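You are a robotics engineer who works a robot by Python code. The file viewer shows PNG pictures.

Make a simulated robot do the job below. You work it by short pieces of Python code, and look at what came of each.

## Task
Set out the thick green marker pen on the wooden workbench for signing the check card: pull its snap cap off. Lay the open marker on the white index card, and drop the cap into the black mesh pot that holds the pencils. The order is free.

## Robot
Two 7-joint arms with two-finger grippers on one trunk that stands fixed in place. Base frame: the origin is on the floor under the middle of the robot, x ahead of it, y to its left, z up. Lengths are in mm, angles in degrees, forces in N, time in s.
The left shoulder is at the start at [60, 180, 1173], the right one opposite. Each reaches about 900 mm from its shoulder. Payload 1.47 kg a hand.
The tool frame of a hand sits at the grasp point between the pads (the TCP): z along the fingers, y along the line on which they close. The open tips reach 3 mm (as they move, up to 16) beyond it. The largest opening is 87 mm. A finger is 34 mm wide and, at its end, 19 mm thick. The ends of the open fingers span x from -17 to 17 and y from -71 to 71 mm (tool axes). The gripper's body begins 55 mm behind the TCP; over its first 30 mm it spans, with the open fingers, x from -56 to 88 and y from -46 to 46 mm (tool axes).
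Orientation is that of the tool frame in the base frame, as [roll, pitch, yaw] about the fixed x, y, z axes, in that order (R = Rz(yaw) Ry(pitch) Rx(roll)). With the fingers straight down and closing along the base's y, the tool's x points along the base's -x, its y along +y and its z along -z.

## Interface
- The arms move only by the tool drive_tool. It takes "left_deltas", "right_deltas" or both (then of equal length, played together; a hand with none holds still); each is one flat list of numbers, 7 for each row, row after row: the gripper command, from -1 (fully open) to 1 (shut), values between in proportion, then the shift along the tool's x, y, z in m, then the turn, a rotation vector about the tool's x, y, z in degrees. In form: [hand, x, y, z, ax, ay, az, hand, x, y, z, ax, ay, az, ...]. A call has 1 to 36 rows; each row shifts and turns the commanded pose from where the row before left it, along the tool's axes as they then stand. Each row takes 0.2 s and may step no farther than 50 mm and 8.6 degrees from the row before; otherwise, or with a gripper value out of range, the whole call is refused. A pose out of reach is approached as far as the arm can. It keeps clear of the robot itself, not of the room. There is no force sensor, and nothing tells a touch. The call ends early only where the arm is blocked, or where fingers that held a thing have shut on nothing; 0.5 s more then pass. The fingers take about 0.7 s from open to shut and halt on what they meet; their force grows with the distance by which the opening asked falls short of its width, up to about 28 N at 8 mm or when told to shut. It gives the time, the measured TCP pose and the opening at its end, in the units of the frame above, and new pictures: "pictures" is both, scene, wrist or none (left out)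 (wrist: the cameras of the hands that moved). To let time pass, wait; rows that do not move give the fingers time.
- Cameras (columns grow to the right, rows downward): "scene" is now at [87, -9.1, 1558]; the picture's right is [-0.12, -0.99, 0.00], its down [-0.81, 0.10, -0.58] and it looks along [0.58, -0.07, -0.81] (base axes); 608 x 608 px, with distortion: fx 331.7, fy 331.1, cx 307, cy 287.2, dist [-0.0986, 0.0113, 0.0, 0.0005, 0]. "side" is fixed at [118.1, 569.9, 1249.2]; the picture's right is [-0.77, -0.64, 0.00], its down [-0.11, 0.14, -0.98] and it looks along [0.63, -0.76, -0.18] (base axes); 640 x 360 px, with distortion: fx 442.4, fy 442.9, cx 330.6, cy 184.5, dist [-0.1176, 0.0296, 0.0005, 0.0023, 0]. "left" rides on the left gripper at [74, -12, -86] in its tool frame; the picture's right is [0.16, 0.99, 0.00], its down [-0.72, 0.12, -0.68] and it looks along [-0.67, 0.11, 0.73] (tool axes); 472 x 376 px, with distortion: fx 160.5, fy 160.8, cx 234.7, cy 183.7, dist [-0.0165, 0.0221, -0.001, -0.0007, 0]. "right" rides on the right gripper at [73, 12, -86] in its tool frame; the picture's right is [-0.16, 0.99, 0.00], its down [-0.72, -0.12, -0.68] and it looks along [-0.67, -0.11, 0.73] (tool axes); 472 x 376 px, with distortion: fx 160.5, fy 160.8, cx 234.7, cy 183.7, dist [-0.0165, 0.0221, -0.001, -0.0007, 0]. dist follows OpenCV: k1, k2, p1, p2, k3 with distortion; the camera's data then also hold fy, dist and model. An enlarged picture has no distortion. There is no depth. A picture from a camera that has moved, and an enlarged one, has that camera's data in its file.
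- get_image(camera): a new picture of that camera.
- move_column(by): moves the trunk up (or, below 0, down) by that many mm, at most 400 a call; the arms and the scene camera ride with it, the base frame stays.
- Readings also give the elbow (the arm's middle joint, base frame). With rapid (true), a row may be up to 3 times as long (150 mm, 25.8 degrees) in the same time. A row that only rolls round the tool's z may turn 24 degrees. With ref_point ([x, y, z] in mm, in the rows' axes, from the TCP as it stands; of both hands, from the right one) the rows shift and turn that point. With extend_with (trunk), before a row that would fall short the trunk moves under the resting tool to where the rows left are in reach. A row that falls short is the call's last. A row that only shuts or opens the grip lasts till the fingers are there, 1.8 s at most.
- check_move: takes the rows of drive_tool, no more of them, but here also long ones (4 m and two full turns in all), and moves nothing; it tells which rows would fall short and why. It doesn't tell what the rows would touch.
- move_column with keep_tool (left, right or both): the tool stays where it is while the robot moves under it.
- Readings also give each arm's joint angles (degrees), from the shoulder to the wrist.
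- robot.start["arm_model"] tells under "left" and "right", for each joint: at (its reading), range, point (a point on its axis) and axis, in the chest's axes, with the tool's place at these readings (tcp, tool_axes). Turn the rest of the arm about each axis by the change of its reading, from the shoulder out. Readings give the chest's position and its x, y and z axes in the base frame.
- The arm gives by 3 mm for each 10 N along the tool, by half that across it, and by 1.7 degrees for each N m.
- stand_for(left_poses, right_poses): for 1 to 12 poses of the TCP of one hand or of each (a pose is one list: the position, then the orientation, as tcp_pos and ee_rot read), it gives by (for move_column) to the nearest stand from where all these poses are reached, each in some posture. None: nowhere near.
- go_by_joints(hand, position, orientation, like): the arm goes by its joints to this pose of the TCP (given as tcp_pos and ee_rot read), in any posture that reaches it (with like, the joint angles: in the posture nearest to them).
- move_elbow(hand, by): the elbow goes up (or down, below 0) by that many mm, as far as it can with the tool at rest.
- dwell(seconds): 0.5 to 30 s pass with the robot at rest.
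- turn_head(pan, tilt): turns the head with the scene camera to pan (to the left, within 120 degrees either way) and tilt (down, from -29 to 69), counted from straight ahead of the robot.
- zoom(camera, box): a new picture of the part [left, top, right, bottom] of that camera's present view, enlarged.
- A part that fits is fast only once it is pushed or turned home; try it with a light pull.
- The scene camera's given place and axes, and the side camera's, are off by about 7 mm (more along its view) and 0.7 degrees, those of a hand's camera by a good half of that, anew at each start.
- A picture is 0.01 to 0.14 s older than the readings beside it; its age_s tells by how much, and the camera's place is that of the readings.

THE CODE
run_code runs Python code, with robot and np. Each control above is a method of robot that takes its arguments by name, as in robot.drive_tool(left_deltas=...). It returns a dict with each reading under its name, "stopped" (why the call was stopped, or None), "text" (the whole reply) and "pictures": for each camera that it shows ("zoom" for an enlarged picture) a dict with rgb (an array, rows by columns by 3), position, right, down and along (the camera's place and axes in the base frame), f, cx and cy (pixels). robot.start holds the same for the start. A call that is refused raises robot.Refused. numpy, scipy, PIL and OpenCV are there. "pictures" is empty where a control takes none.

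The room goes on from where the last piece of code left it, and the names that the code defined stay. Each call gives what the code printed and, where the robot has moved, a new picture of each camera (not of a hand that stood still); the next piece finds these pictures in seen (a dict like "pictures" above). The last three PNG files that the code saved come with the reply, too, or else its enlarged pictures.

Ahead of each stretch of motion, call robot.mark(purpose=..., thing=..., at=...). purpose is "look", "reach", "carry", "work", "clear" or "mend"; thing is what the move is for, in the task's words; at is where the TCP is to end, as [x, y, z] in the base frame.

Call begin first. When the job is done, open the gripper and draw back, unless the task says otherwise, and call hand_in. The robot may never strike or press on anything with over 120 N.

Request:
begin()

```text
The code runs in /workdir/runs/start0.
t: 0.0
left_tcp_pos: [483.9, 221.0, 1240.8]
left_ee_rot: [-179.9, -0.1, -180.0]
left_grip_width: 87.1
left_joint angles: [-5.1, 10.5, 1.9, 101.9, -21.4, 71.4, 14.5]
left_elbow: [166.0, 292.0, 1507.7]
right_tcp_pos: [457.4, -189.8, 1294.3]
right_ee_rot: [180.0, 0.0, 180.0]
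right_grip_width: 86.8
right_joint angles: [-15.5, 6.1, -2.0, 100.7, -19.6, 78.8, 18.3]
right_elbow: [133.3, -285.3, 1515.1]
trunk travel left (down, up): [-173.0, 57.0]
chest position: [29.7, -0.1, 1172.4]
chest axes: [[1.0, 0.0, 0.0], [0.0, 1.0, 0.0], [0.0, 0.0, 1.0]]
head pan, tilt: [-6.7, 54.4]
at 0 s; pictures: scene, right, left, side
```

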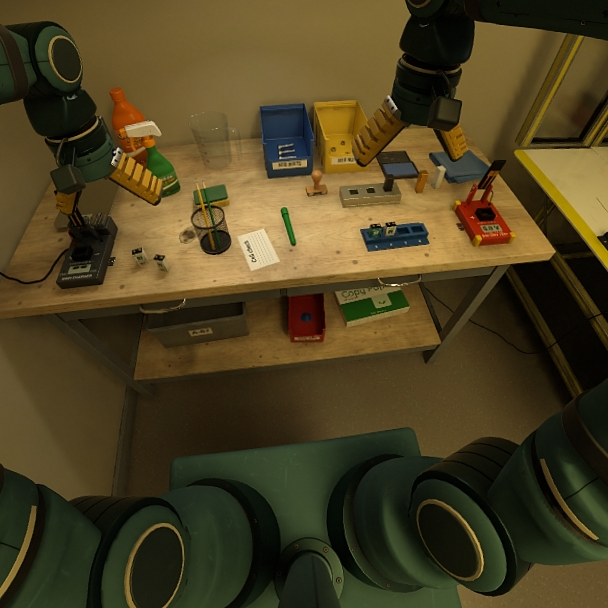

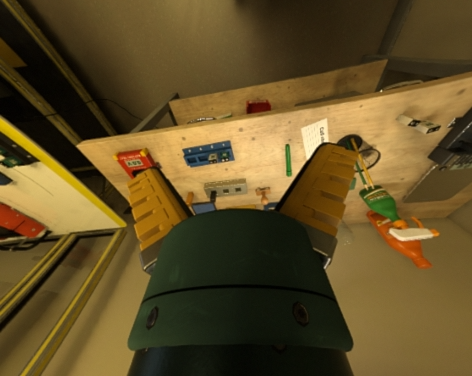

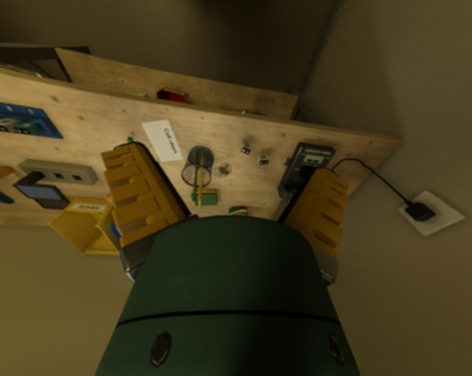

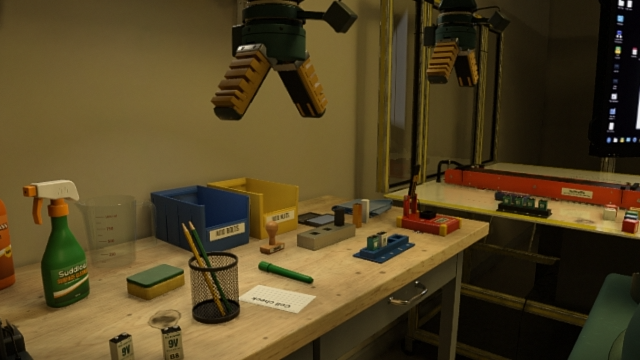

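```python
import json
print({k:(v if k not in('pictures','text') else None) for k,v in robot.start.items()})
print(robot.start['text'])
for c,p in robot.start['pictures'].items():
    print(c,{k:v for k,v in p.items() if k!='rgb'})
z1=robot.zoom(camera='scene',box=[230,190,330,290])
z2=robot.zoom(camera='side',box=[230,240,340,320])
z3=robot.zoom(camera='scene',box=[160,170,260,270])
for z in (z1,z2,z3):
    print({k:v for k,v in z['pictures']['zoom'].items() if k!='rgb'}, z['pictures']['zoom']['rgb'].shape)
```

```text
{'stopped': None, 'text': None, 't': 0.0, 'left_tcp_pos': [483.9, 221.0, 1240.8], 'left_ee_rot': [-179.9, -0.1, -180.0], 'left_grip_width': 87.1, 'left_joint angles': [-5.1, 10.5, 1.9, 101.9, -21.4, 71.4, 14.5], 'left_elbow': [166.0, 292.0, 1507.7], 'right_tcp_pos': [457.4, -189.8, 1294.3], 'right_ee_rot': [180.0, 0.0, 180.0], 'right_grip_width': 86.8, 'right_joint angles': [-15.5, 6.1, -2.0, 100.7, -19.6, 78.8, 18.3], 'right_elbow': [133.3, -285.3, 1515.1], 'trunk travel left (down, up)': [-173.0, 57.0], 'chest position': [29.7, -0.1, 1172.4], 'chest axes': [[1.0, 0.0, 0.0], [0.0, 1.0, 0.0], [0.0, 0.0, 1.0]], 'head pan, tilt': [-6.7, 54.4], 'pictures': None, 'arm_model': {'left': {'at': [-5.07, 10.48, 1.89, 101.94, -21.42, 71.39, 14.52], 'range': [[-129.0, 129.0], [-84.0, 118.0], [-147.0, 147.0], [2.0, 147.0], [-164.0, 164.0], [-115.0, 115.0], [-172.0, 172.0]], 'point': [[30.0, 122.9, -155.6], [30.0, 179.7, 0.0], [49.8, 214.9, 101.5], [132.6, 290.4, 333.4], [245.4, 275.3, 332.2], [455.0, 221.0, 259.3], [455.0, 221.0, 189.3]], 'axis': [[0.0, 0.3429, 0.9394], [0.0884, 0.9357, -0.3416], [-0.1811, -0.3221, -0.9292], [0.1207, 0.9304, -0.346], [-0.9174, 0.2377, 0.3191], [0.2508, 0.968, 0.0001], [0.0, -0.0001, 1.0]], 'slides': [False, False, False, False, False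, False, False], 'tcp': [455.0, 221.0, 66.9], 'tool_axes': [[-1.0, 0.0, 0.0], [0.0, 1.0, 0.0001], [0.0, 0.0001, -1.0]]}, 'right': {'at': [-15.54, 6.06, -1.98, 100.66, -19.64, 78.84, 18.35], 'range': [[-129.0, 129.0], [-84.0, 118.0], [-147.0, 147.0], [2.0, 147.0], [-164.0, 164.0], [-115.0, 115.0], [-172.0, 172.0]], 'point': [[30.0, -122.9, -155.6], [30.0, -179.7, 0.0], [41.1, -214.0, 103.1], [103.3, -284.6, 342.8], [213.9, -261.2, 356.7], [426.7, -190.6, 312.5], [426.7, -190.6, 242.5]], 'axis': [[0.0, 0.3429, -0.9394], [-0.268, 0.905, 0.3304], [0.1018, -0.3144, 0.9438], [-0.2347, 0.9144, 0.3299], [0.9312, 0.3088, -0.1935], [-0.3148, 0.9492, 0.0001], [0.0001, 0.0001, -1.0]], 'slides': [False, False, False, False, False, False, False], 'tcp': [426.7, -190.6, 120.1], 'tool_axes': [[-1.0, 0.0, -0.0001], [0.0, 1.0, 0.0001], [0.0001, 0.0001, -1.0]]}}}
t: 0.0
left_tcp_pos: [483.9, 221.0, 1240.8]
left_ee_rot: [-179.9, -0.1, -180.0]
left_grip_width: 87.1
left_joint angles: [-5.1, 10.5, 1.9, 101.9, -21.4, 71.4, 14.5]
left_elbow: [166.0, 292.0, 1507.7]
right_tcp_pos: [457.4, -189.8, 1294.3]
right_ee_rot: [180.0, 0.0, 180.0]
right_grip_width: 86.8
right_joint angles: [-15.5, 6.1, -2.0, 100.7, -19.6, 78.8, 18.3]
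right_elbow: [133.3, -285.3, 1515.1]
trunk travel left (down, up): [-173.0, 57.0]
chest position: [29.7, -0.1, 1172.4]
chest axes: [[1.0, 0.0, 0.0], [0.0, 1.0, 0.0], [0.0, 0.0, 1.0]]
head pan, tilt: [-6.7, 54.4]
scene {'position': array([  87. ,   -9.1, 1558. ]), 'right': array([-0.1172, -0.9931,  0.    ]), 'down': array([-0.8074,  0.0953, -0.5823]), 'along': array([ 0.5782, -0.0682, -0.813 ]), 'f': 331.7, 'cx': 307.0, 'cy': 287.2, 'fy': 331.1, 'dist': array([-0.0986,  0.0113,  0.    ,  0.0005,  0.    ]), 'model': 'radial', 'age_s': 0.032}
right {'position': array([ 383. , -178. , 1380.2]), 'right': array([1.577e-01, 9.874e-01, 5.000e-04]), 'down': array([ 0.7236, -0.1159,  0.6804]), 'along': array([ 0.672 , -0.107 , -0.7328]), 'f': 160.5, 'cx': 234.7, 'cy': 183.7, 'fy': 160.8, 'dist': array([-0.0165,  0.0221, -0.001 , -0.0007,  0.    ]), 'model': 'radial', 'age_s': 0.042}
left {'position': array([ 410.6,  209.2, 1325.7]), 'right': array([-1.569e-01,  9.876e-01, -3.000e-04]), 'down': array([0.7235, 0.1152, 0.6806]), 'along': array([ 0.6722,  0.1066, -0.7327]), 'f': 160.5, 'cx': 234.7, 'cy': 183.7, 'fy': 160.8, 'dist': array([-0.0165,  0.0221, -0.001 , -0.0007,  0.    ]), 'model': 'radial', 'age_s': 0.033}
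side {'position': array([ 118.1,  569.9, 1249.2]), 'right': array([-0.7718, -0.6359,  0.    ]), 'down': array([-0.1146,  0.139 , -0.9836]), 'along': array([ 0.6255, -0.7592, -0.1802]), 'f': 442.4, 'cx': 330.6, 'cy': 184.5, 'fy': 442.9, 'dist': array([-0.1176,  0.0296,  0.0005,  0.0023,  0.    ]), 'model': 'radial', 'age_s': 0.029}
{'position': array([  87. ,   -9.1, 1558. ]), 'right': array([-0.1172, -0.9931,  0.    ]), 'down': array([-0.8074,  0.0953, -0.5823]), 'along': array([ 0.5782, -0.0682, -0.813 ]), 'f': 1984.0, 'cx': 468.5, 'cy': 590.9, 'age_s': 0.032} (608, 608, 3)
{'position': array([ 118.1,  569.9, 1249.2]), 'right': array([-0.7718, -0.6359,  0.    ]), 'down': array([-0.1146,  0.139 , -0.9836]), 'along': array([ 0.6255, -0.7592, -0.1802]), 'f': 1928.0, 'cx': 522.9, 'cy': -242.1, 'age_s': 0.029} (358, 640, 3)
{'position': array([  87. ,   -9.1, 1558. ]), 'right': array([-0.1172, -0.9931,  0.    ]), 'down': array([-0.8074,  0.0953, -0.5823]), 'along': array([ 0.5782, -0.0682, -0.813 ]), 'f': 1922.6, 'cx': 881.3, 'cy': 706.0, 'age_s': 0.032} (608, 608, 3)
at 0 s; pictures: 002_zoom.png, 003_zoom.png, 004_zoom.png
```

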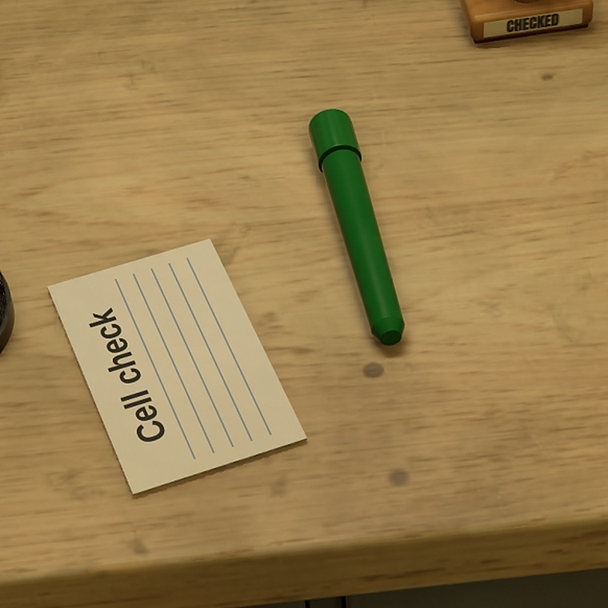

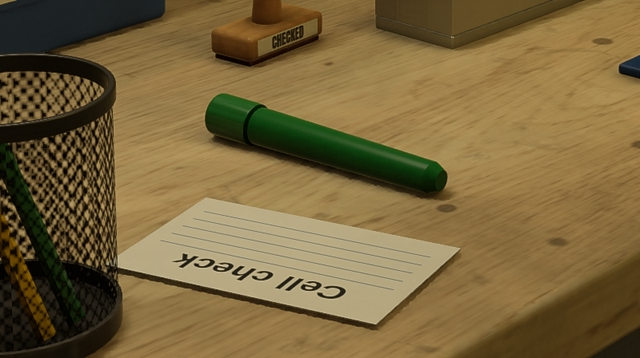

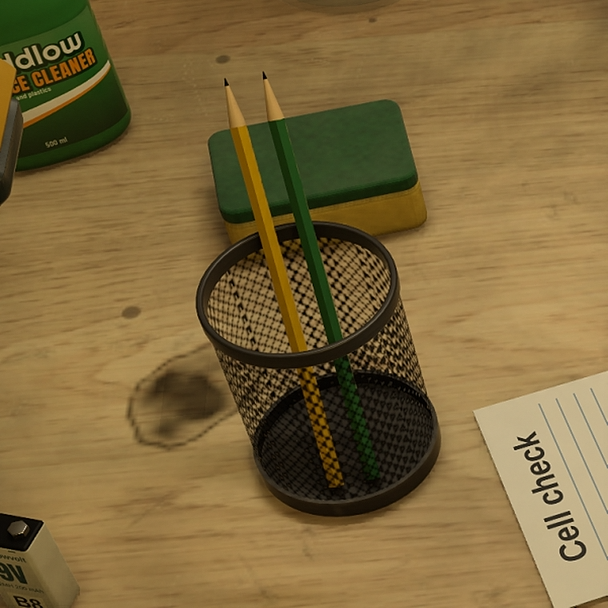

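```python
import cv2
from scipy.spatial.transform import Rotation as Rot
Z1,Z2,Z3=[z['pictures']['zoom'] for z in (z1,z2,z3)]
def ray(p,u,v):
    if 'dist' in p and p.get('dist') is not None:
        K=np.array([[p['f'],0,p['cx']],[0,p.get('fy',p['f']),p['cy']],[0,0,1]])
        x,y=cv2.undistortPoints(np.array([[[u,v]]],float),K,np.array(p['dist'],float))[0,0]
    else:
        x=(u-p['cx'])/p['f'];y=(v-p['cy'])/p['f']
    d=np.array(p['along'])+x*np.array(p['right'])+y*np.array(p['down'])
    return np.array(p['position'],float),d/np.linalg.norm(d)
def tri(*rs):
    A=np.zeros((3,3));b=np.zeros(3)
    for o,d in rs:
        M=np.eye(3)-np.outer(d,d);A+=M;b+=M@o
    P=np.linalg.solve(A,b)
    return P.round(1),[round(float(np.linalg.norm(np.cross(P-o,d))),1) for o,d in rs]
def onz(p,u,v,z):
    o,d=ray(p,u,v);return (o+d*(z-o[2])/d[2]).round(1)
def proj(p,P):
    q=np.array(P,float)-p['position'];x=q@p['right']/(q@p['along']);y=q@p['down']/(q@p['along'])
    if 'dist' in p:
        k1,k2,p1,p2,k3=p['dist'];r2=x*x+y*y;s=1+k1*r2+k2*r2*r2+k3*r2**3
        x,y=x*s+2*p1*x*y+p2*(r2+2*x*x),y*s+p1*(r2+2*y*y)+2*p2*x*y
    return np.array([p['cx']+p['f']*x,p['cy']+p.get('fy',p['f'])*y])
pairs={'card far right':((210,239),(206,198)),'card near right':((307,439),(461,247)),'card near left':((133,493),(377,325)),'knot1':((373,370),(447,208)),'knot2':((399,478),(557,241)),'tail':((390,338),(441,181)),'stampL':((476,43),(252,66))}
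for k,(a,b) in pairs.items(): print(k,tri(ray(Z1,*a),ray(Z2,*b)))
zr=robot.zoom(camera='right',box=[262,110,342,190]);ZR=zr['pictures']['zoom']
zl=robot.zoom(camera='left',box=[120,105,230,215]);ZL=zl['pictures']['zoom']
zs=robot.zoom(camera='side',box=[160,210,280,335]);ZS=zs['pictures']['zoom']
```

```text
card far right (array([756.9,  29. , 901.8]), [8.2, 8.2])
card near right (array([633.9,  -6.5, 900.4]), [7.1, 7.1])
card near left (array([612.4,  68. , 900.8]), [7.4, 7.4])
knot1 (array([671.2, -38.4, 897.7]), [8.0, 8.0])
knot2 (array([611.2, -43.6, 896.5]), [7.0, 7.0])
tail (array([682.8, -47.4, 904.7]), [8.1, 8.1])
stampL (array([ 879.3, -110.2,  900.4]), [10.0, 10.0])
at 0 s; pictures: 005_zoom.png, 006_zoom.png, 007_zoom.png
```

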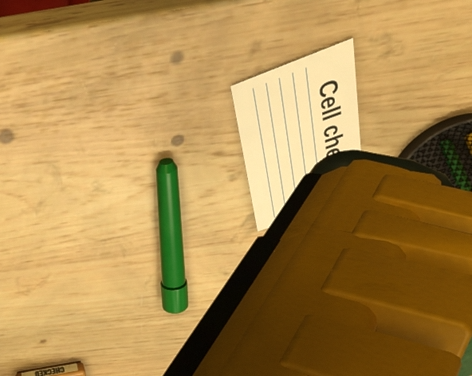

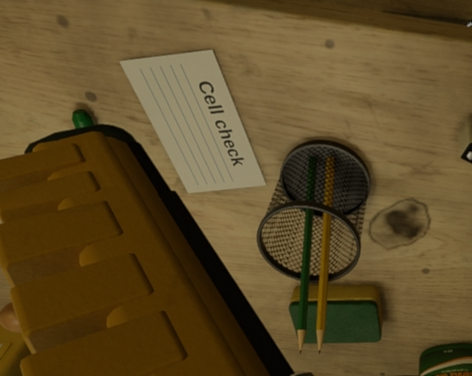

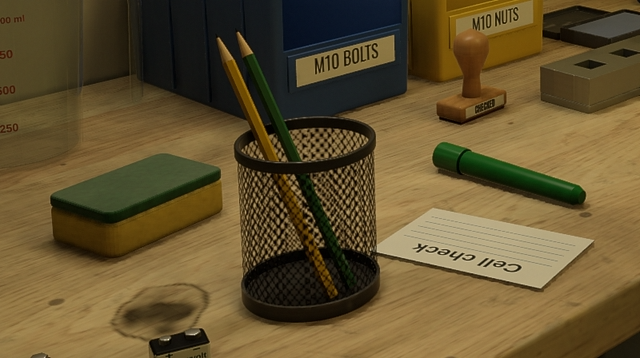

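```python
from scipy.optimize import least_squares
obs={
'cFR':[('scene',Z1,210,239),('side',Z2,206,198),('right',ZR,257.5,231),('left',ZL,188,192.5)],
'cNR':[('scene',Z1,307,439),('side',Z2,461,247),('right',ZR,231,85),('left',ZL,120.5,61)],
'cNL':[('scene',Z1,133,493),('side',Z2,377,325),('right',ZR,353,38),('left',ZL,212,49.5)],
'cFL':[('scene',Z1,48,287),('left',ZL,265.5,184.5)],
'k1':[('scene',Z1,373,370),('side',Z2,447,208),('right',ZR,177.5,140.5),('left',ZL,90.5,97)],
'k2':[('scene',Z1,399,478),('side',Z2,557,241),('right',ZR,177,58),('left',ZL,63,21)],
'k3':[('scene',Z3,131,312),('side',ZS,56,302),('left',ZL,425.5,271)],
'tail':[('scene',Z1,390,338),('side',Z2,441,181),('right',ZR,165.5,162)],
'pY':[('scene',Z3,225.5,78),('side',ZS,219,37),('left',ZL,319.5,353)],
'pG':[('scene',Z3,264,71),('side',ZS,237,32),('left',ZL,300.5,353)],
}
flat=['cFR','cNR','cNL','cFL','k1','k2','k3']
cams=['scene','side','right','left'];sig={'scene':(7,.7),'side':(7,.7),'right':(4,.4),'left':(4,.4)}
def corr(p,c):
    q=dict(p);R=Rot.from_rotvec(np.radians(c[3:])).as_matrix()
    q['position']=p['position']+c[:3]
    for k in('right','down','along'):q[k]=R@p[k]
    return q
names=list(obs)
P0=np.array([tri(*[ray(p,u,v) for _,p,u,v in obs[n]])[0] for n in names])
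def res(x):
    C={c:x[6*i:6*i+6] for i,c in enumerate(cams)};P=x[25:].reshape(-1,3);r=[]
    for c in cams: r+=list(C[c][:3]/sig[c][0]*1.5)+list(C[c][3:]/sig[c][1]*1.5)
    for n,X in zip(names,P):
        for c,p,u,v in obs[n]: r+=list((proj(corr(p,C[c]),X)-[u,v])/1.0)
        if n in flat:r.append((X[2]-x[24]-(0.5 if n[0]=='c' else 0))/0.3)
    return np.array(r)
s=least_squares(res,np.r_[np.zeros(24),900,P0.ravel()])
C={c:s.x[6*i:6*i+6] for i,c in enumerate(cams)};PP=dict(zip(names,s.x[25:].reshape(-1,3)))
print(s.cost,s.x[24]);[print(c,C[c].round(2)) for c in cams];[print(n,PP[n].round(1)) for n in names]
cov=np.linalg.inv(s.jac.T@s.jac);print(np.sqrt(np.diag(cov))[24:31])
for a,b in(('cFR','cNR'),('cNR','cNL'),('cNL','cFL'),('cFL','cFR')):print(np.linalg.norm(PP[a]-PP[b]))
za=robot.zoom(camera='scene',box=[264,202,314,252]);ZA=za['pictures']['zoom']
zb=robot.zoom(camera='side',box=[252,252,320,290]);ZB=zb['pictures']['zoom']
```

```text
26.526145027633937 897.8842910598613
scene [  1.59  -4.78 -16.15   0.16   0.37  -0.23]
side [ 0.06  3.22  2.77 -0.43  0.34 -0.18]
right [-0.95 -1.34  0.7  -0.06 -0.07 -0.  ]
left [ 0.41  1.85  3.67  0.24 -0.16  0.14]
cFR [748.   24.9 898.6]
cNR [625.3  -9.8 898.7]
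cNL [605.3  63.2 898.4]
cFL [727.1  98.  898.4]
k1 [660.9 -40.9 897.7]
k2 [601.  -45.7 897.6]
k3 [815.1 262.4 897.7]
tail [672.6 -49.8 904.1]
pY [ 774.4  171.5 1051.5]
pG [ 778.   156.5 1050.9]
[3.83802144 3.9384803  2.35583549 3.87129184 3.16778396 2.28432415
 3.83723136]
127.45634646702634
75.68568685870984
126.64277869591717
76.06462351352782
at 0 s; pictures: 008_zoom.png, 009_zoom.png
```

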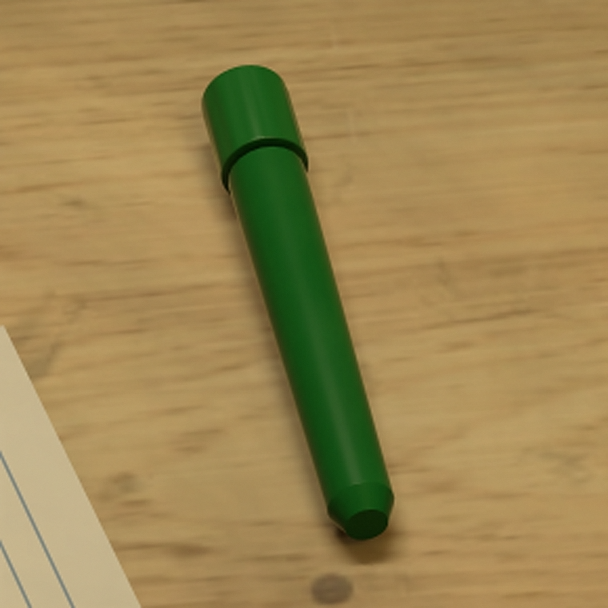

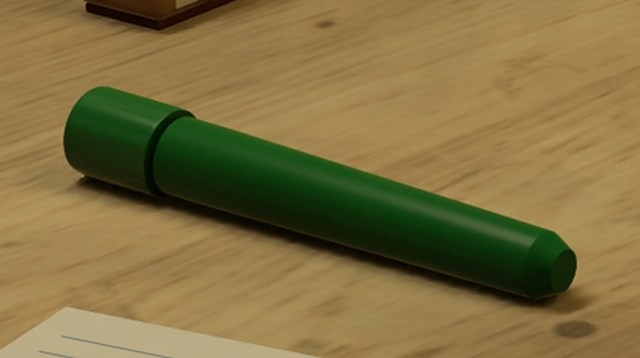

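```python
from PIL import Image,ImageDraw
A=corr(ZA,C['scene']);B=corr(ZB,C['side']);R_=corr(ZR,C['right']);L_=corr(ZL,C['left']);S3=corr(Z3,C['scene']);SS=corr(ZS,C['side'])
tail=tri(ray(A,368,524),ray(B,563,271));print('tail',tail)
print('cone',tri(ray(A,361,507),ray(B,542,264)))
print('capmouth',tri(ray(A,265,174),ray(B,175,153),ray(R_,174,288)))
print('capend',tri(ray(A,244,98),ray(B,92,131),ray(R_,175.5,305)))
def circ(c,a,r,n=60):
    a=a/np.linalg.norm(a);u=np.cross(a,[0,0,1.]) if abs(a[2])<.9 else np.cross(a,[1.,0,0]);u/=np.linalg.norm(u);v=np.cross(a,u)
    t=np.linspace(0,2*np.pi,n);return c+r*(np.outer(np.cos(t),u)+np.outer(np.sin(t),v))
def wid(p,a,b,P):
    return np.hypot(a[0]-b[0],a[1]-b[1])/p['f']*((P-p['position'])@p['along'])
print('cap d',wid(A,(212,150),(300,128),np.array([790,-35,910])),'barrel',wid(A,(232,194),(308,174),np.array([770,-35,910])),wid(A,(325,500),(391,484),np.array([685,-45,906])))
# pot rim
def fitc(obsl,x0,zfix=None):
    def f(x):
        z=x[2] if zfix is None else zfix
        pts=circ(np.array([x[0],x[1],z]),np.array([0,0,1.]),x[3],720);r=[]
        for p,l in obsl:
            q=np.array([proj(p,P) for P in pts])
            r+=[np.min(np.linalg.norm(q-np.array(uv),axis=1)) for uv in l]
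        return r
    s=least_squares(f,x0,diff_step=1e-4);return s.x.round(1),np.round(s.fun,1)
print(fitc([(S3,[(196,300),(310,221),(400,280),(285,367),(225,250),(370,332)]),(SS,[(234,150),(376,135),(305,117)]),(L_,[(257,238),(361,245),(310,203),(312,282)])],[720,160,995,42]))
```

```text
tail (array([672.7, -50.4, 904. ]), [0.0, 0.0])
cone (array([677.6, -49.3, 904.5]), [0.2, 0.2])
capmouth (array([783. , -38. , 907.5]), [1.7, 1.3, 2.7])
capend (array([805.7, -34.6, 907.5]), [0.6, 0.2, 0.7])
cap d 20.970871650287663 barrel 17.942316673404473 14.741083840553246
(array([711.7, 154.1, 992.7,  42.1]), array([2.2, 1. , 0.4, 4. , 1. , 0.9, 0.1, 1.8, 3.5, 1.1, 0.8, 0.3, 0.2]))
at 0 s; pictures: none, as the robot has not moved
```

```python
def gmask(rgb):
    r,g,b=[rgb[...,i].astype(float) for i in range(3)]
    m=((g>r*1.15+1)&(g>b*1.2)).astype(np.uint8)
    m=cv2.morphologyEx(m,cv2.MORPH_CLOSE,np.ones((7,7),np.uint8))
    n,l,st,_=cv2.connectedComponentsWithStats(m);return (l==1+np.argmax(st[1:,4])).astype(np.uint8)
def projN(p,P):
    q=P-p['position'];z=q@p['along'];x=q@p['right']/z;y=q@p['down']/z
    if 'dist' in p:
        k1,k2,p1,p2,k3=p['dist'];r2=x*x+y*y;s=1+k1*r2+k2*r2*r2+k3*r2**3
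        x,y=x*s+2*p1*x*y+p2*(r2+2*x*x),y*s+p1*(r2+2*y*y)+2*p2*x*y
    return np.c_[p['cx']+p['f']*x,p['cy']+p.get('fy',p['f'])*y]
def mparts(x):
    T=x[:3];E=x[3:6];a=(E-T)/np.linalg.norm(E-T);Lc,rc,r1,r0,rt,lt=x[6:12]
    return [np.r_[circ(E,a,rc),circ(E-a*Lc,a,rc)],np.r_[circ(E-a*Lc,a,r1),circ(T+a*lt,a,r0),circ(T,a,rt)]]
def sd(p,parts,pts):
    hs=[cv2.convexHull(projN(p,q).astype(np.float32)) for q in parts]
    return [max(cv2.pointPolygonTest(h,(float(u),float(v)),True) for h in hs)-0.5 for u,v in pts]
views=[A,B,R_];cont=[]
for p in views:
    c=max(cv2.findContours(gmask(p['rgb']),cv2.RETR_EXTERNAL,cv2.CHAIN_APPROX_NONE)[0],key=len)[:,0];cont.append(c[::max(1,len(c)//150)])
def f(x):
    r=[];pa=mparts(x)
    for i,(p,c) in enumerate(zip(views,cont)): r+=sd(p,pa,c+x[12+2*i:14+2*i])
    return np.r_[r,x[12:]*1.0]
x0=np.r_[672.7,-50.4,904.5,806,-34.6,908,25,10.5,9,7.5,4.5,6,np.zeros(6)]
from scipy.optimize import approx_fprime
sm=least_squares(f,x0,jac=lambda x:approx_fprime(x,f,0.03),loss='soft_l1');M=sm.x;print(M.round(1),sm.cost,np.linalg.norm(M[3:6]-M[:3]))
for i,p in enumerate(views):
    im=Image.fromarray(p['rgb']);d=ImageDraw.Draw(im)
    for q in mparts(M):
        for u,v in projN(p,q)-M[12+2*i:14+2*i]:d.point((u,v),fill=(255,0,255))
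    im.save(f'ov{i}.png')
```

```text
[ 6.724e+02 -5.010e+01  9.044e+02  8.062e+02 -3.480e+01  9.087e+02
  2.430e+01  9.400e+00  8.500e+00  7.000e+00  4.600e+00  6.400e+00
 -0.000e+00  3.000e-01 -5.000e-01  4.000e-01  2.000e-01  1.300e+00] 145.47693554816138 134.74240961738383
at 0 s; pictures: ov0.png, ov1.png, ov2.png
```

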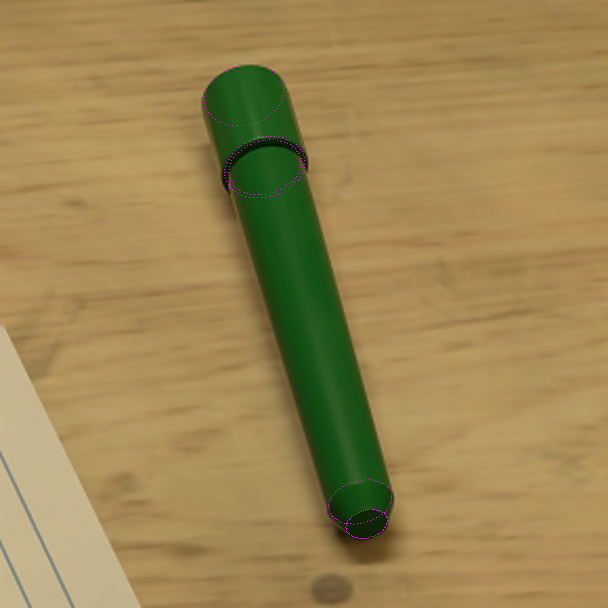

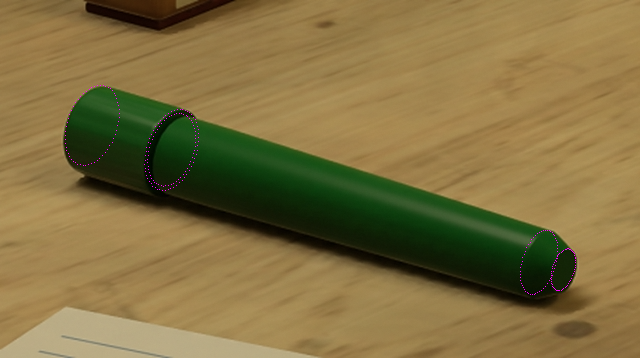

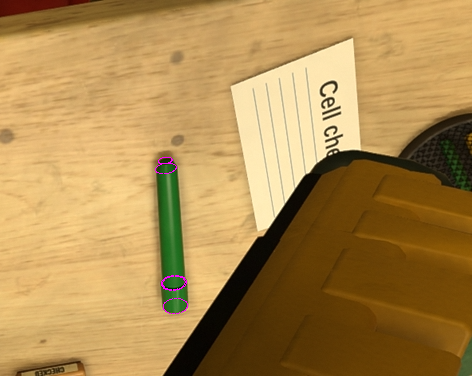

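```python
g1=robot.zoom(camera='side',box=[190,0,370,135])
g2=robot.zoom(camera='scene',box=[340,40,490,190])
g3=robot.zoom(camera='scene',box=[20,100,180,260])
```

```text
at 0 s; pictures: 010_zoom.png, 011_zoom.png, 012_zoom.png
```

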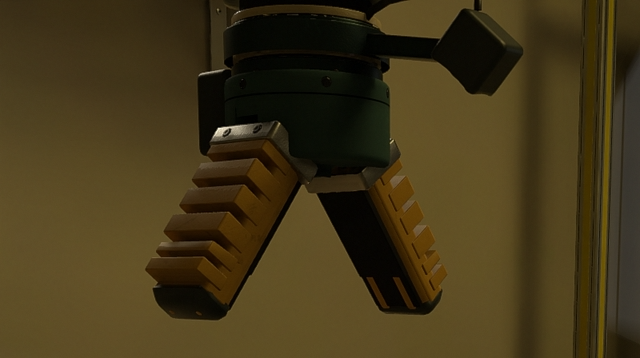

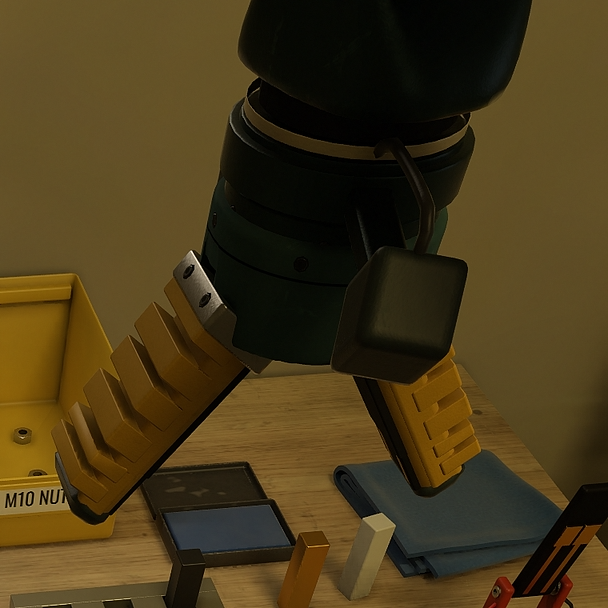

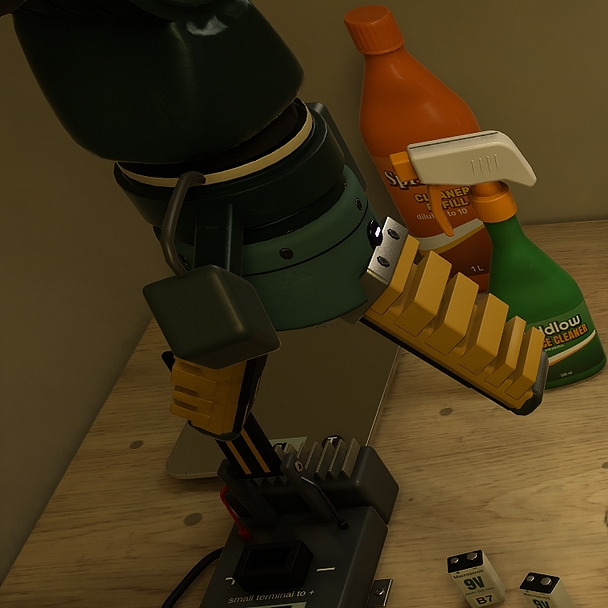

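```python
from scipy.spatial.transform import Slerp
from scipy.interpolate import CubicSpline,PchipInterpolator
st=dict(robot.start)
def pose(h,s=None):
    s=s or st;return np.array(s[h+'_tcp_pos'],float),Rot.from_euler('xyz',s[h+'_ee_rot'],degrees=True)
DOWN=Rot.from_euler('xyz',[180,0,180],degrees=True)
def ori(head,roll=0,pitch=0): return Rot.from_euler('z',head,degrees=True)*Rot.from_euler('y',pitch,degrees=True)*Rot.from_euler('x',roll,degrees=True)*DOWN
def G(w): return float(np.clip(1-2*w/87,-1,1))
def torows(p0,R0,seq):
    out=[]
    for p,R,g in seq:
        out+=[g]+list(R0.inv().apply(p-p0)/1000)+list((R0.inv()*R).as_rotvec(degrees=True));p0,R0=p,R
    return [float(v) for v in out]
def ease(t): return t*t*(3-2*t)
def bez(ps,t):
    ps=[np.array(p,float) for p in ps]
    while len(ps)>1: ps=[a*(1-t)+b*t for a,b in zip(ps,ps[1:])]
    return ps[0]
def path(ps,R0,R1,n,g,rs=(0,1)):
    sl=Slerp([0,1],Rot.concatenate([R0,R1]));seq=[]
    for i in range(1,n+1):
        t=i/n;seq.append((bez(ps,ease(t)),sl(ease(float(np.clip((t-rs[0])/(rs[1]-rs[0]),0,1)))),g(t) if callable(g) else g))
    return seq
def show(r):
    global st
    st={**st,**r};print(r['text'])
def P6(p,R): return [float(v) for v in list(p)+list(R.as_euler('xyz',degrees=True))]
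T=M[:3];E=M[3:6];ax=(E-T)/np.linalg.norm(E-T);head=np.degrees(np.arctan2(ax[1],ax[0]));gp=T+48*ax;print(head,gp)
cardc=np.mean([PP[k] for k in('cFR','cNR','cNL','cFL')],0);print(cardc)
print(robot.stand_for(right_poses=[P6([gp[0],gp[1],915],ori(head)),P6([540,-10,1090],ori(head,45)),P6([660,42,915],ori(head))],left_poses=[P6([630,0,1090],ori(head,-45)),P6([660,4,1090],ori(head,-45)),P6([700,170,1015],ori(0))])['text'])
p0,R0=pose('right')
print(robot.check_move(right_deltas=torows(p0,R0,[(np.array([gp[0],gp[1],985]),ori(head),0),(np.array([gp[0],gp[1],915]),ori(head),0),(np.array([gp[0]-20,gp[1],985]),ori(head),0),(np.array([540,-10,1090]),ori(head,45),0)]))['text'])
print(ori(head,45).as_matrix().round(2))
```

```text
6.529219768057028 [720.08119178 -44.67180447 905.8991828 ]
[676.41722189  44.1022109  898.53841294]
by: None
every row is in reach
[[-0.99 -0.08 -0.08]
 [-0.11  0.7   0.7 ]
 [ 0.    0.71 -0.71]]
at 0 s; pictures: scene, side
```

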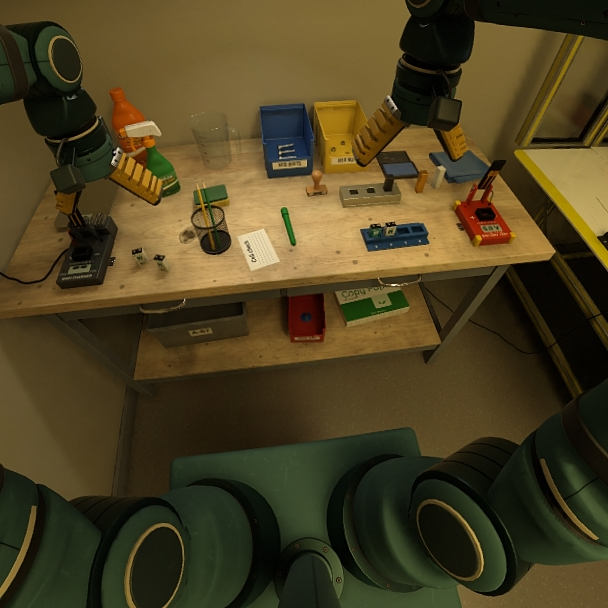

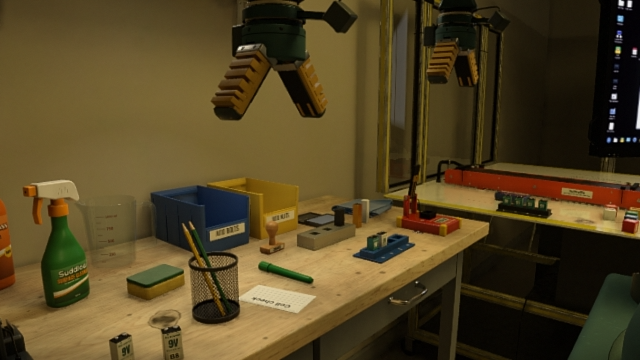

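```python
for n,h,p,R in [('grasp','right',[gp[0],gp[1],915],ori(head)),('hold','right',[540,-10,1090],ori(head,45)),('card','right',[660,42,915],ori(head)),('cap','left',[630,0,1090],ori(head,-45)),('pull','left',[660,4,1090],ori(head,-45)),('pot','left',[700,170,1015],ori(0))]:
    p0,R0=pose(h)
    print(n,robot.stand_for(**{h+'_poses':[P6(p,R)]})['text'],'|',robot.check_move(**{h+'_deltas':torows(p0,R0,[(np.array(p,float),R,0)])})['text'])
```

```text
grasp by: None | every row is in reach
hold by: 0.0 | every row is in reach
card by: 0.0 | every row is in reach
cap by: 0.0 | every row is in reach
pull by: 0.0 | every row is in reach
pot by: 0.0 | every row is in reach
at 0 s; pictures: scene, side
```

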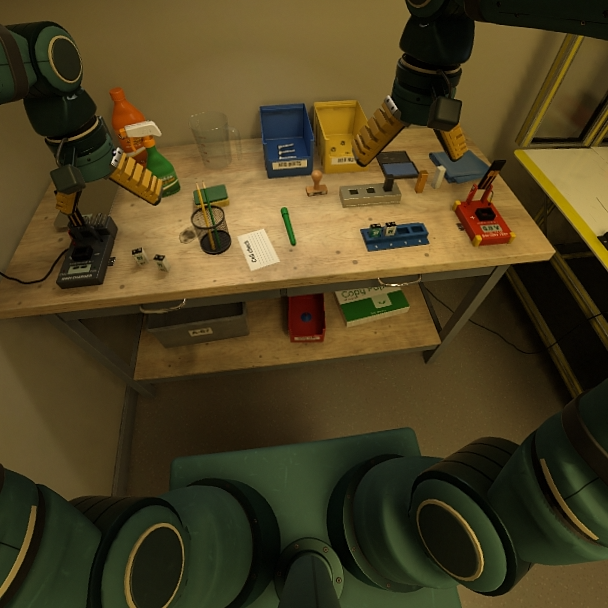

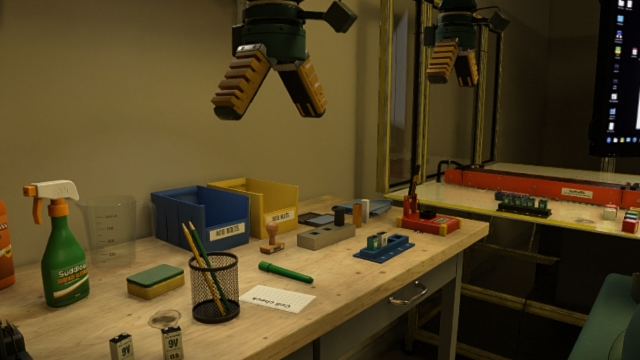

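```python
p0,R0=pose('right')
for dx in(-20,-10,-5,5,10,20,30):
    p=np.array([gp[0]+dx,gp[1],915]);R=ori(head)
    print(dx,robot.stand_for(right_poses=[P6(p,R)])['text'],'|',robot.check_move(right_deltas=torows(p0,R0,[(p+[0,0,60],R,0),(p,R,0)]))['text'])
```

```text
-20 by: 0.0 | every row is in reach
-10 by: 0.0 | every row is in reach
-5 by: None | every row is in reach
5 by: None | every row is in reach
10 by: None | every row is in reach
20 by: None | every row is in reach
30 by: None | every row is in reach
at 0 s; pictures: scene, side
```

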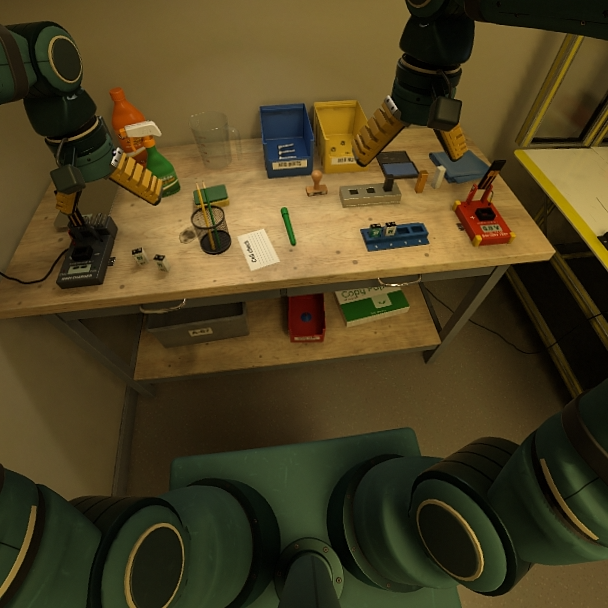

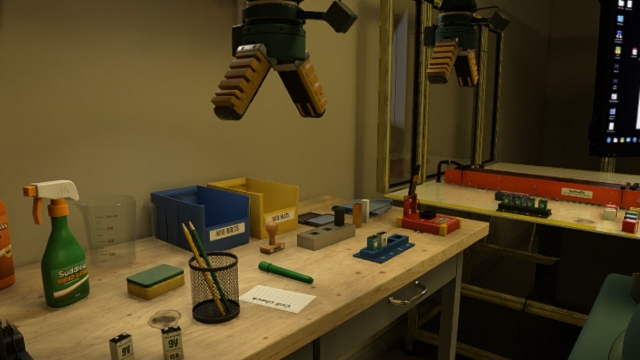

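```python
gp=T+46*ax
tgt=np.array([gp[0],gp[1],955.])
robot.mark(purpose='reach',thing='green marker pen',at=[float(gp[0]),float(gp[1]),916.])
p0,R0=pose('right')
seq=path([p0,[gp[0]-20,gp[1]-10,1150],tgt],R0,ori(head),20,lambda t:G(87-47*min(1,t*1.5)))
r=robot.drive_tool(right_deltas=torows(p0,R0,seq));show(r)
cmdR=(tgt,ori(head))
h1=robot.zoom(camera='right',box=[170,40,350,220]);H1=h1['pictures']['zoom']
h2=robot.zoom(camera='side',box=[235,200,355,300]);H2=h2['pictures']['zoom']
```

```text
t: 4.3
left_tcp_pos: [483.8, 221.0, 1240.9]
left_ee_rot: [-179.9, -0.1, -180.0]
left_grip_width: 87.1
left_joint angles: [-5.1, 10.5, 1.9, 101.9, -21.4, 71.4, 14.5]
left_elbow: [166.0, 292.0, 1507.7]
right_tcp_pos: [716.6, -46.7, 954.7]
right_ee_rot: [-179.9, 0.1, -173.7]
right_grip_width: 41.6
right_joint angles: [-10.8, 73.2, -1.9, 47.6, -20.3, 64.2, 13.6]
right_elbow: [413.1, -136.7, 1261.6]
right joints allow a turn about the tool's z of: [180.0, -200.0]
trunk travel left (down, up): [-173.0, 57.0]
chest position: [29.6, -0.1, 1172.4]
chest axes: [[1.0, 0.0, 0.0001], [0.0, 1.0, 0.0], [-0.0001, 0.0, 1.0]]
head pan, tilt: [-6.7, 54.4]
at 4 s; pictures: scene, right, side, 045_zoom.png, 046_zoom.png
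```

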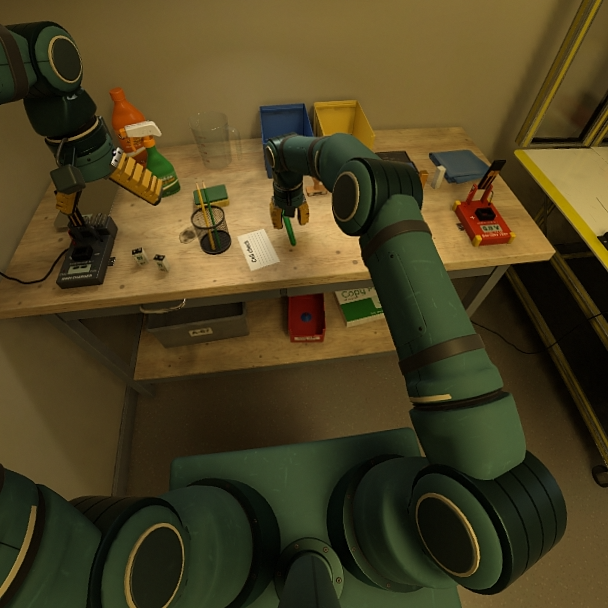

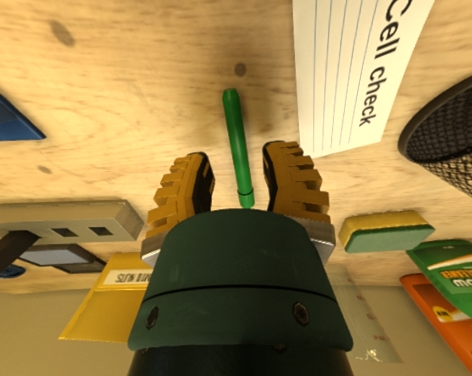

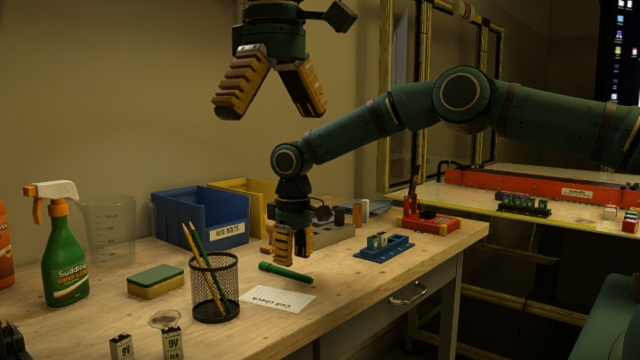

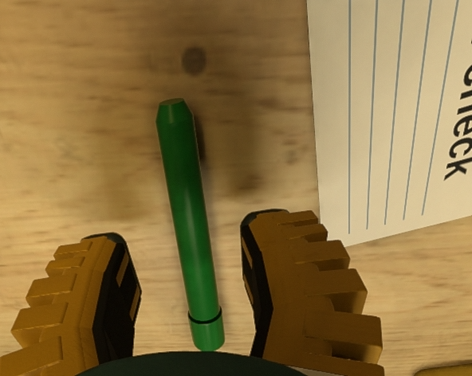

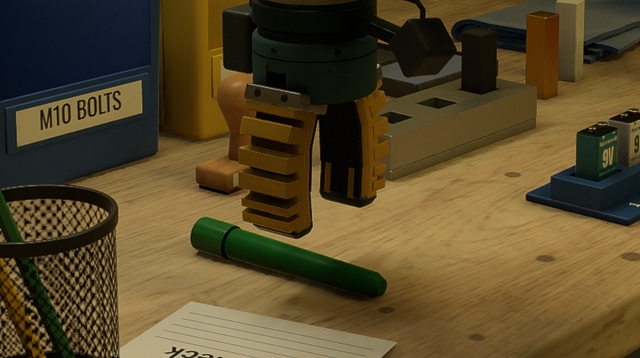

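```python
RAW1=seen['right']
h3=robot.zoom(camera='right',box=[330,90,420,180]);H3=h3['pictures']['zoom']
h4=robot.zoom(camera='side',box=[262,222,326,270]);H4=h4['pictures']['zoom']
h5=robot.zoom(camera='scene',box=[260,190,320,250]);H5=h5['pictures']['zoom']
for n in('k1','tail'):print(n,proj(corr(H1,C['right']),PP[n]))
print(proj(corr(H3,C['right']),PP['cFL']),proj(corr(RAW1,C['right']),PP['k2']),proj(corr(H1,C['right']),E))
p,R=pose('right')
for q in([0,0,0],[0,0,13],[17,23,13],[-17,23,13],[17,-23,13],[-17,-23,13]):
    X=p+R.apply(q);print(q,proj(corr(H1,C['right']),X).round(),proj(corr(H4,C['side']),X).round(),proj(corr(H5,C['scene']),X).round())
```

```text
k1 [192.32664039  60.04134237]
tail [169.00143431 103.45386737]
[270.94507366 219.84795147] [ 224.60088705 -112.1092402 ] [209.20179469 346.1414646 ]
[0, 0, 0] [183. 286.] [326. 228.] [309. 297.]
[0, 0, 13] [183. 263.] [326. 273.] [311. 334.]
[17, 23, 13] [244. 213.] [324. 310.] [236. 395.]
[-17, 23, 13] [247. 290.] [225. 285.] [211. 304.]
[17, -23, 13] [109. 232.] [425. 261.] [412. 365.]
[-17, -23, 13] [134. 303.] [328. 238.] [384. 275.]
at 4 s; pictures: 048_zoom.png, 049_zoom.png, 050_zoom.png
```

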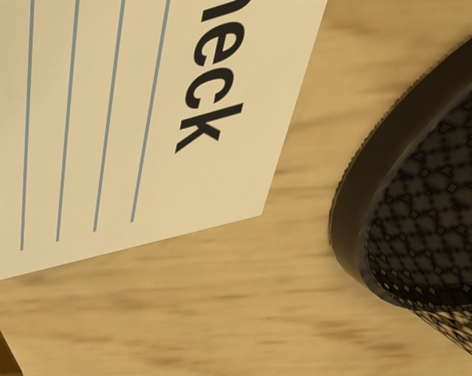

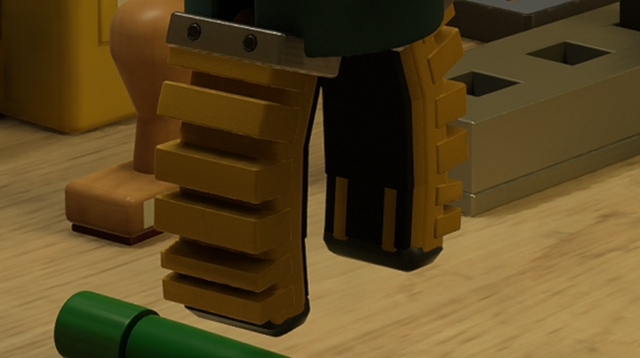

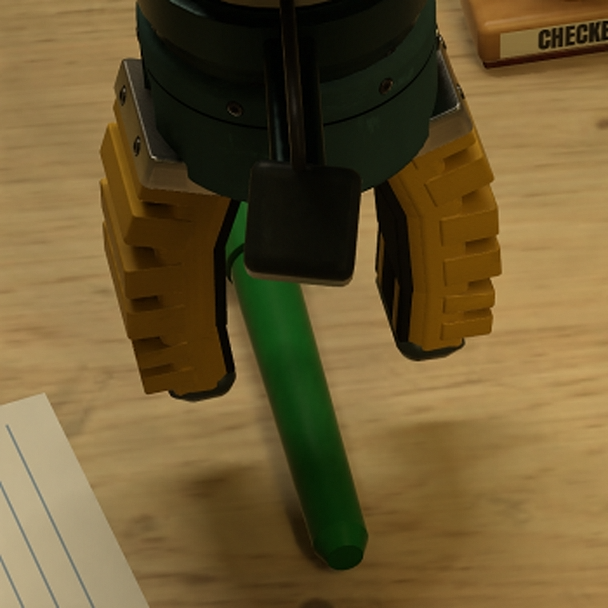

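```python
obs['k1'].append(('right',H1,194,60.5));obs['tail'].append(('right',H1,171.5,102));obs['cFL'].append(('right',H3,262,215))
obs['tail']=[o for o in obs['tail'] if o[1] is not ZR]
tips=[((1,1),'side',H4,309,318),((1,-1),'side',H4,410,271),((-1,-1),'side',H4,324,253),((1,1),'scene',H5,233,387),((1,-1),'scene',H5,406,358),((1,1),'right',H1,245,214),((1,-1),'right',H1,120,234)]
pT,RT=pose('right')
def res2(x):
    r=list(res(x[:-3]));a,b,c=x[-3:]
    Cc={c_:x[6*i:6*i+6] for i,c_ in enumerate(cams)}
    for (sx,sy),cn,p,u,v in tips: r+=list((proj(corr(p,Cc[cn]),pT+RT.apply([sx*a,sy*b,c]))-[u,v])/3)
    P=dict(zip(names,x[25:-3].reshape(-1,3)))
    r.append((c-14.5)/1.5)
    return np.array(r)
s2=least_squares(res2,np.r_[s.x,15,21,14],loss='soft_l1')
C={c:s2.x[6*i:6*i+6] for i,c in enumerate(cams)};PP=dict(zip(names,s2.x[25:-3].reshape(-1,3)))
print(s2.cost,s2.x[24],s2.x[-3:]);[print(c,C[c].round(2)) for c in cams];[print(n,PP[n].round(1)) for n in names]
print(np.sqrt(np.diag(np.linalg.inv(s2.jac.T@s2.jac)))[24:28])
for a,b in(('cFR','cNR'),('cNR','cNL'),('cNL','cFL'),('cFL','cFR')):print(np.linalg.norm(PP[a]-PP[b]))
A=corr(ZA,C['scene']);B=corr(ZB,C['side']);HH=corr(H1,C['right'])
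print('capend',tri(ray(A,244,96),ray(B,92,127),ray(HH,209,338)))
```

```text
21.094507106853072 898.5596202797739 [14.74865664 22.55470662 15.33449649]
scene [ -0.21  -3.51 -22.81   0.05   0.07  -0.32]
side [-0.3   0.68 -0.28 -0.54  0.21 -0.21]
right [-3.27 -2.68  4.24 -0.11  0.06 -0.02]
left [ 0.11  0.69  2.06  0.16 -0.11  0.05]
cFR [745.6  23.6 899.2]
cNR [623.1 -10.6 899.3]
cNL [603.1  62.  899.2]
cFL [724.6  96.3 899.1]
k1 [658.7 -41.8 898.5]
k2 [598.9 -46.5 898.3]
k3 [811.9 259.2 898.4]
tail [670.  -50.5 905.2]
pY [ 771.4  169.7 1051.2]
pG [ 774.9  154.7 1050.7]
[1.74341854 1.00775569 0.63720829 1.777851  ]
127.11866917051225
75.36692324614562
126.22280665006654
75.60067715304167
capend (array([802.3, -35.8, 909. ]), [1.0, 1.0, 2.1])
at 4 s; pictures: none, as the robot has not moved
```

```python
p0,R0=pose('right')
tgt=np.array([716.,-45.7,916.5])
seq=path([p0,tgt],R0,ori(6.3),6,G(40))
seq+=[(tgt,ori(6.3),1.0)]
r=robot.drive_tool(right_deltas=torows(p0,R0,seq));show(r)
robot.zoom(camera='right',box=[170,70,320,220]);robot.zoom(camera='side',box=[250,235,330,295]);
```

```text
t: 6.7
left_tcp_pos: [483.5, 220.8, 1241.0]
left_ee_rot: [-179.9, -0.1, -180.0]
left_grip_width: 87.1
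left_joint angles: [-5.1, 10.5, 1.9, 102.0, -21.4, 71.4, 14.5]
left_elbow: [166.0, 292.0, 1507.7]
right_tcp_pos: [716.0, -45.2, 918.4]
right_ee_rot: [-179.9, 0.0, -173.5]
right_grip_width: 4.6
right_joint angles: [-9.9, 77.1, -2.0, 45.7, -20.3, 62.2, 13.1]
right_elbow: [419.0, -138.4, 1238.2]
right joints allow a turn about the tool's z of: [180.0, -200.0]
trunk travel left (down, up): [-173.0, 57.0]
chest position: [29.3, -0.3, 1172.4]
chest axes: [[1.0, 0.0, 0.0004], [0.0, 1.0, 0.0001], [-0.0004, -0.0001, 1.0]]
head pan, tilt: [-6.7, 54.4]
at 7 s; pictures: scene, right, side, 052_zoom.png, 053_zoom.png
```

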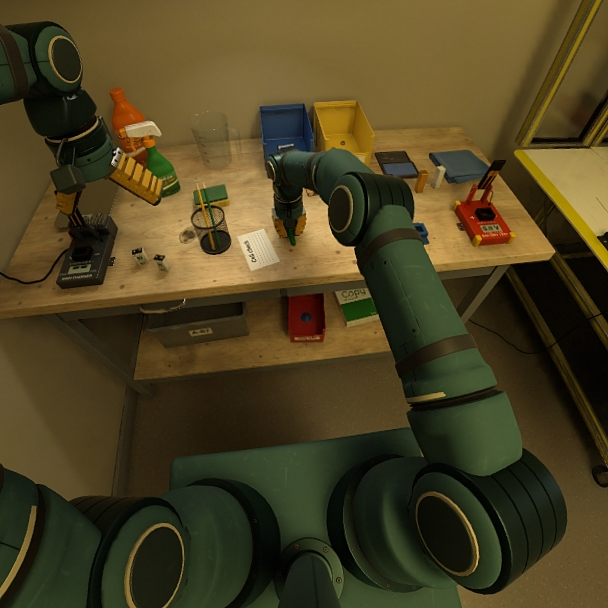

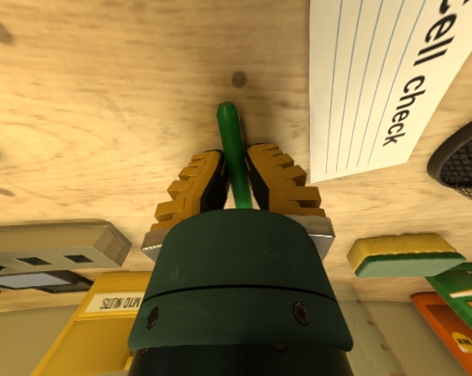

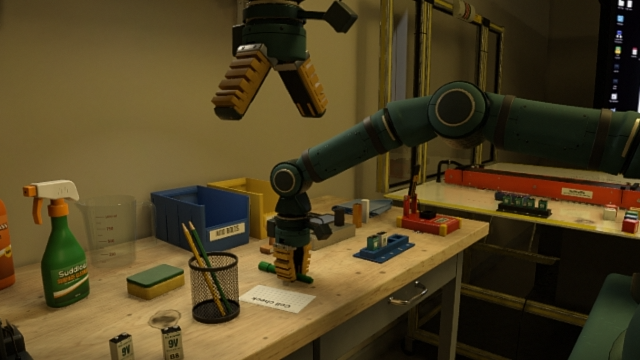

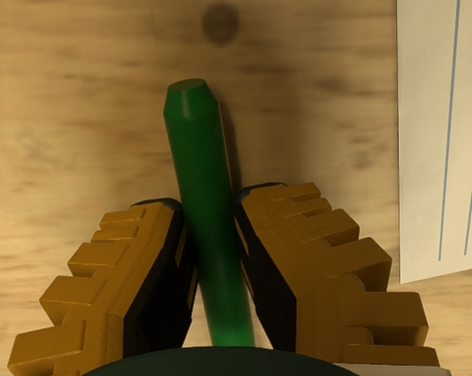

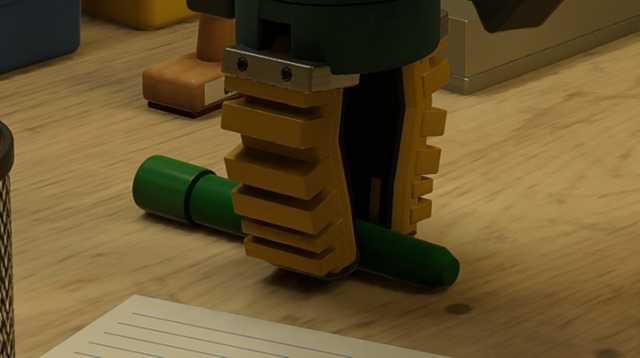

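```python
a=robot.zoom(camera='right',box=[195,95,275,175]);Q1=a['pictures']['zoom']
a=robot.zoom(camera='side',box=[270,255,320,290]);Q2=a['pictures']['zoom']
a=robot.zoom(camera='scene',box=[268,205,314,251]);Q3=a['pictures']['zoom']
print(proj(corr(Q1,C['right']),PP['tail']),proj(corr(Q2,C['side']),PP['tail']),proj(corr(Q3,C['scene']),PP['tail']))
print(a['text'])
```

```text
[188.21739617  35.28971409] [491.86631426 265.5806341 ] [340.58722902 515.04090125]
12.21 times; it has an f, cx and cy of its own
at 7 s; pictures: 055_zoom.png, 056_zoom.png, 057_zoom.png
```

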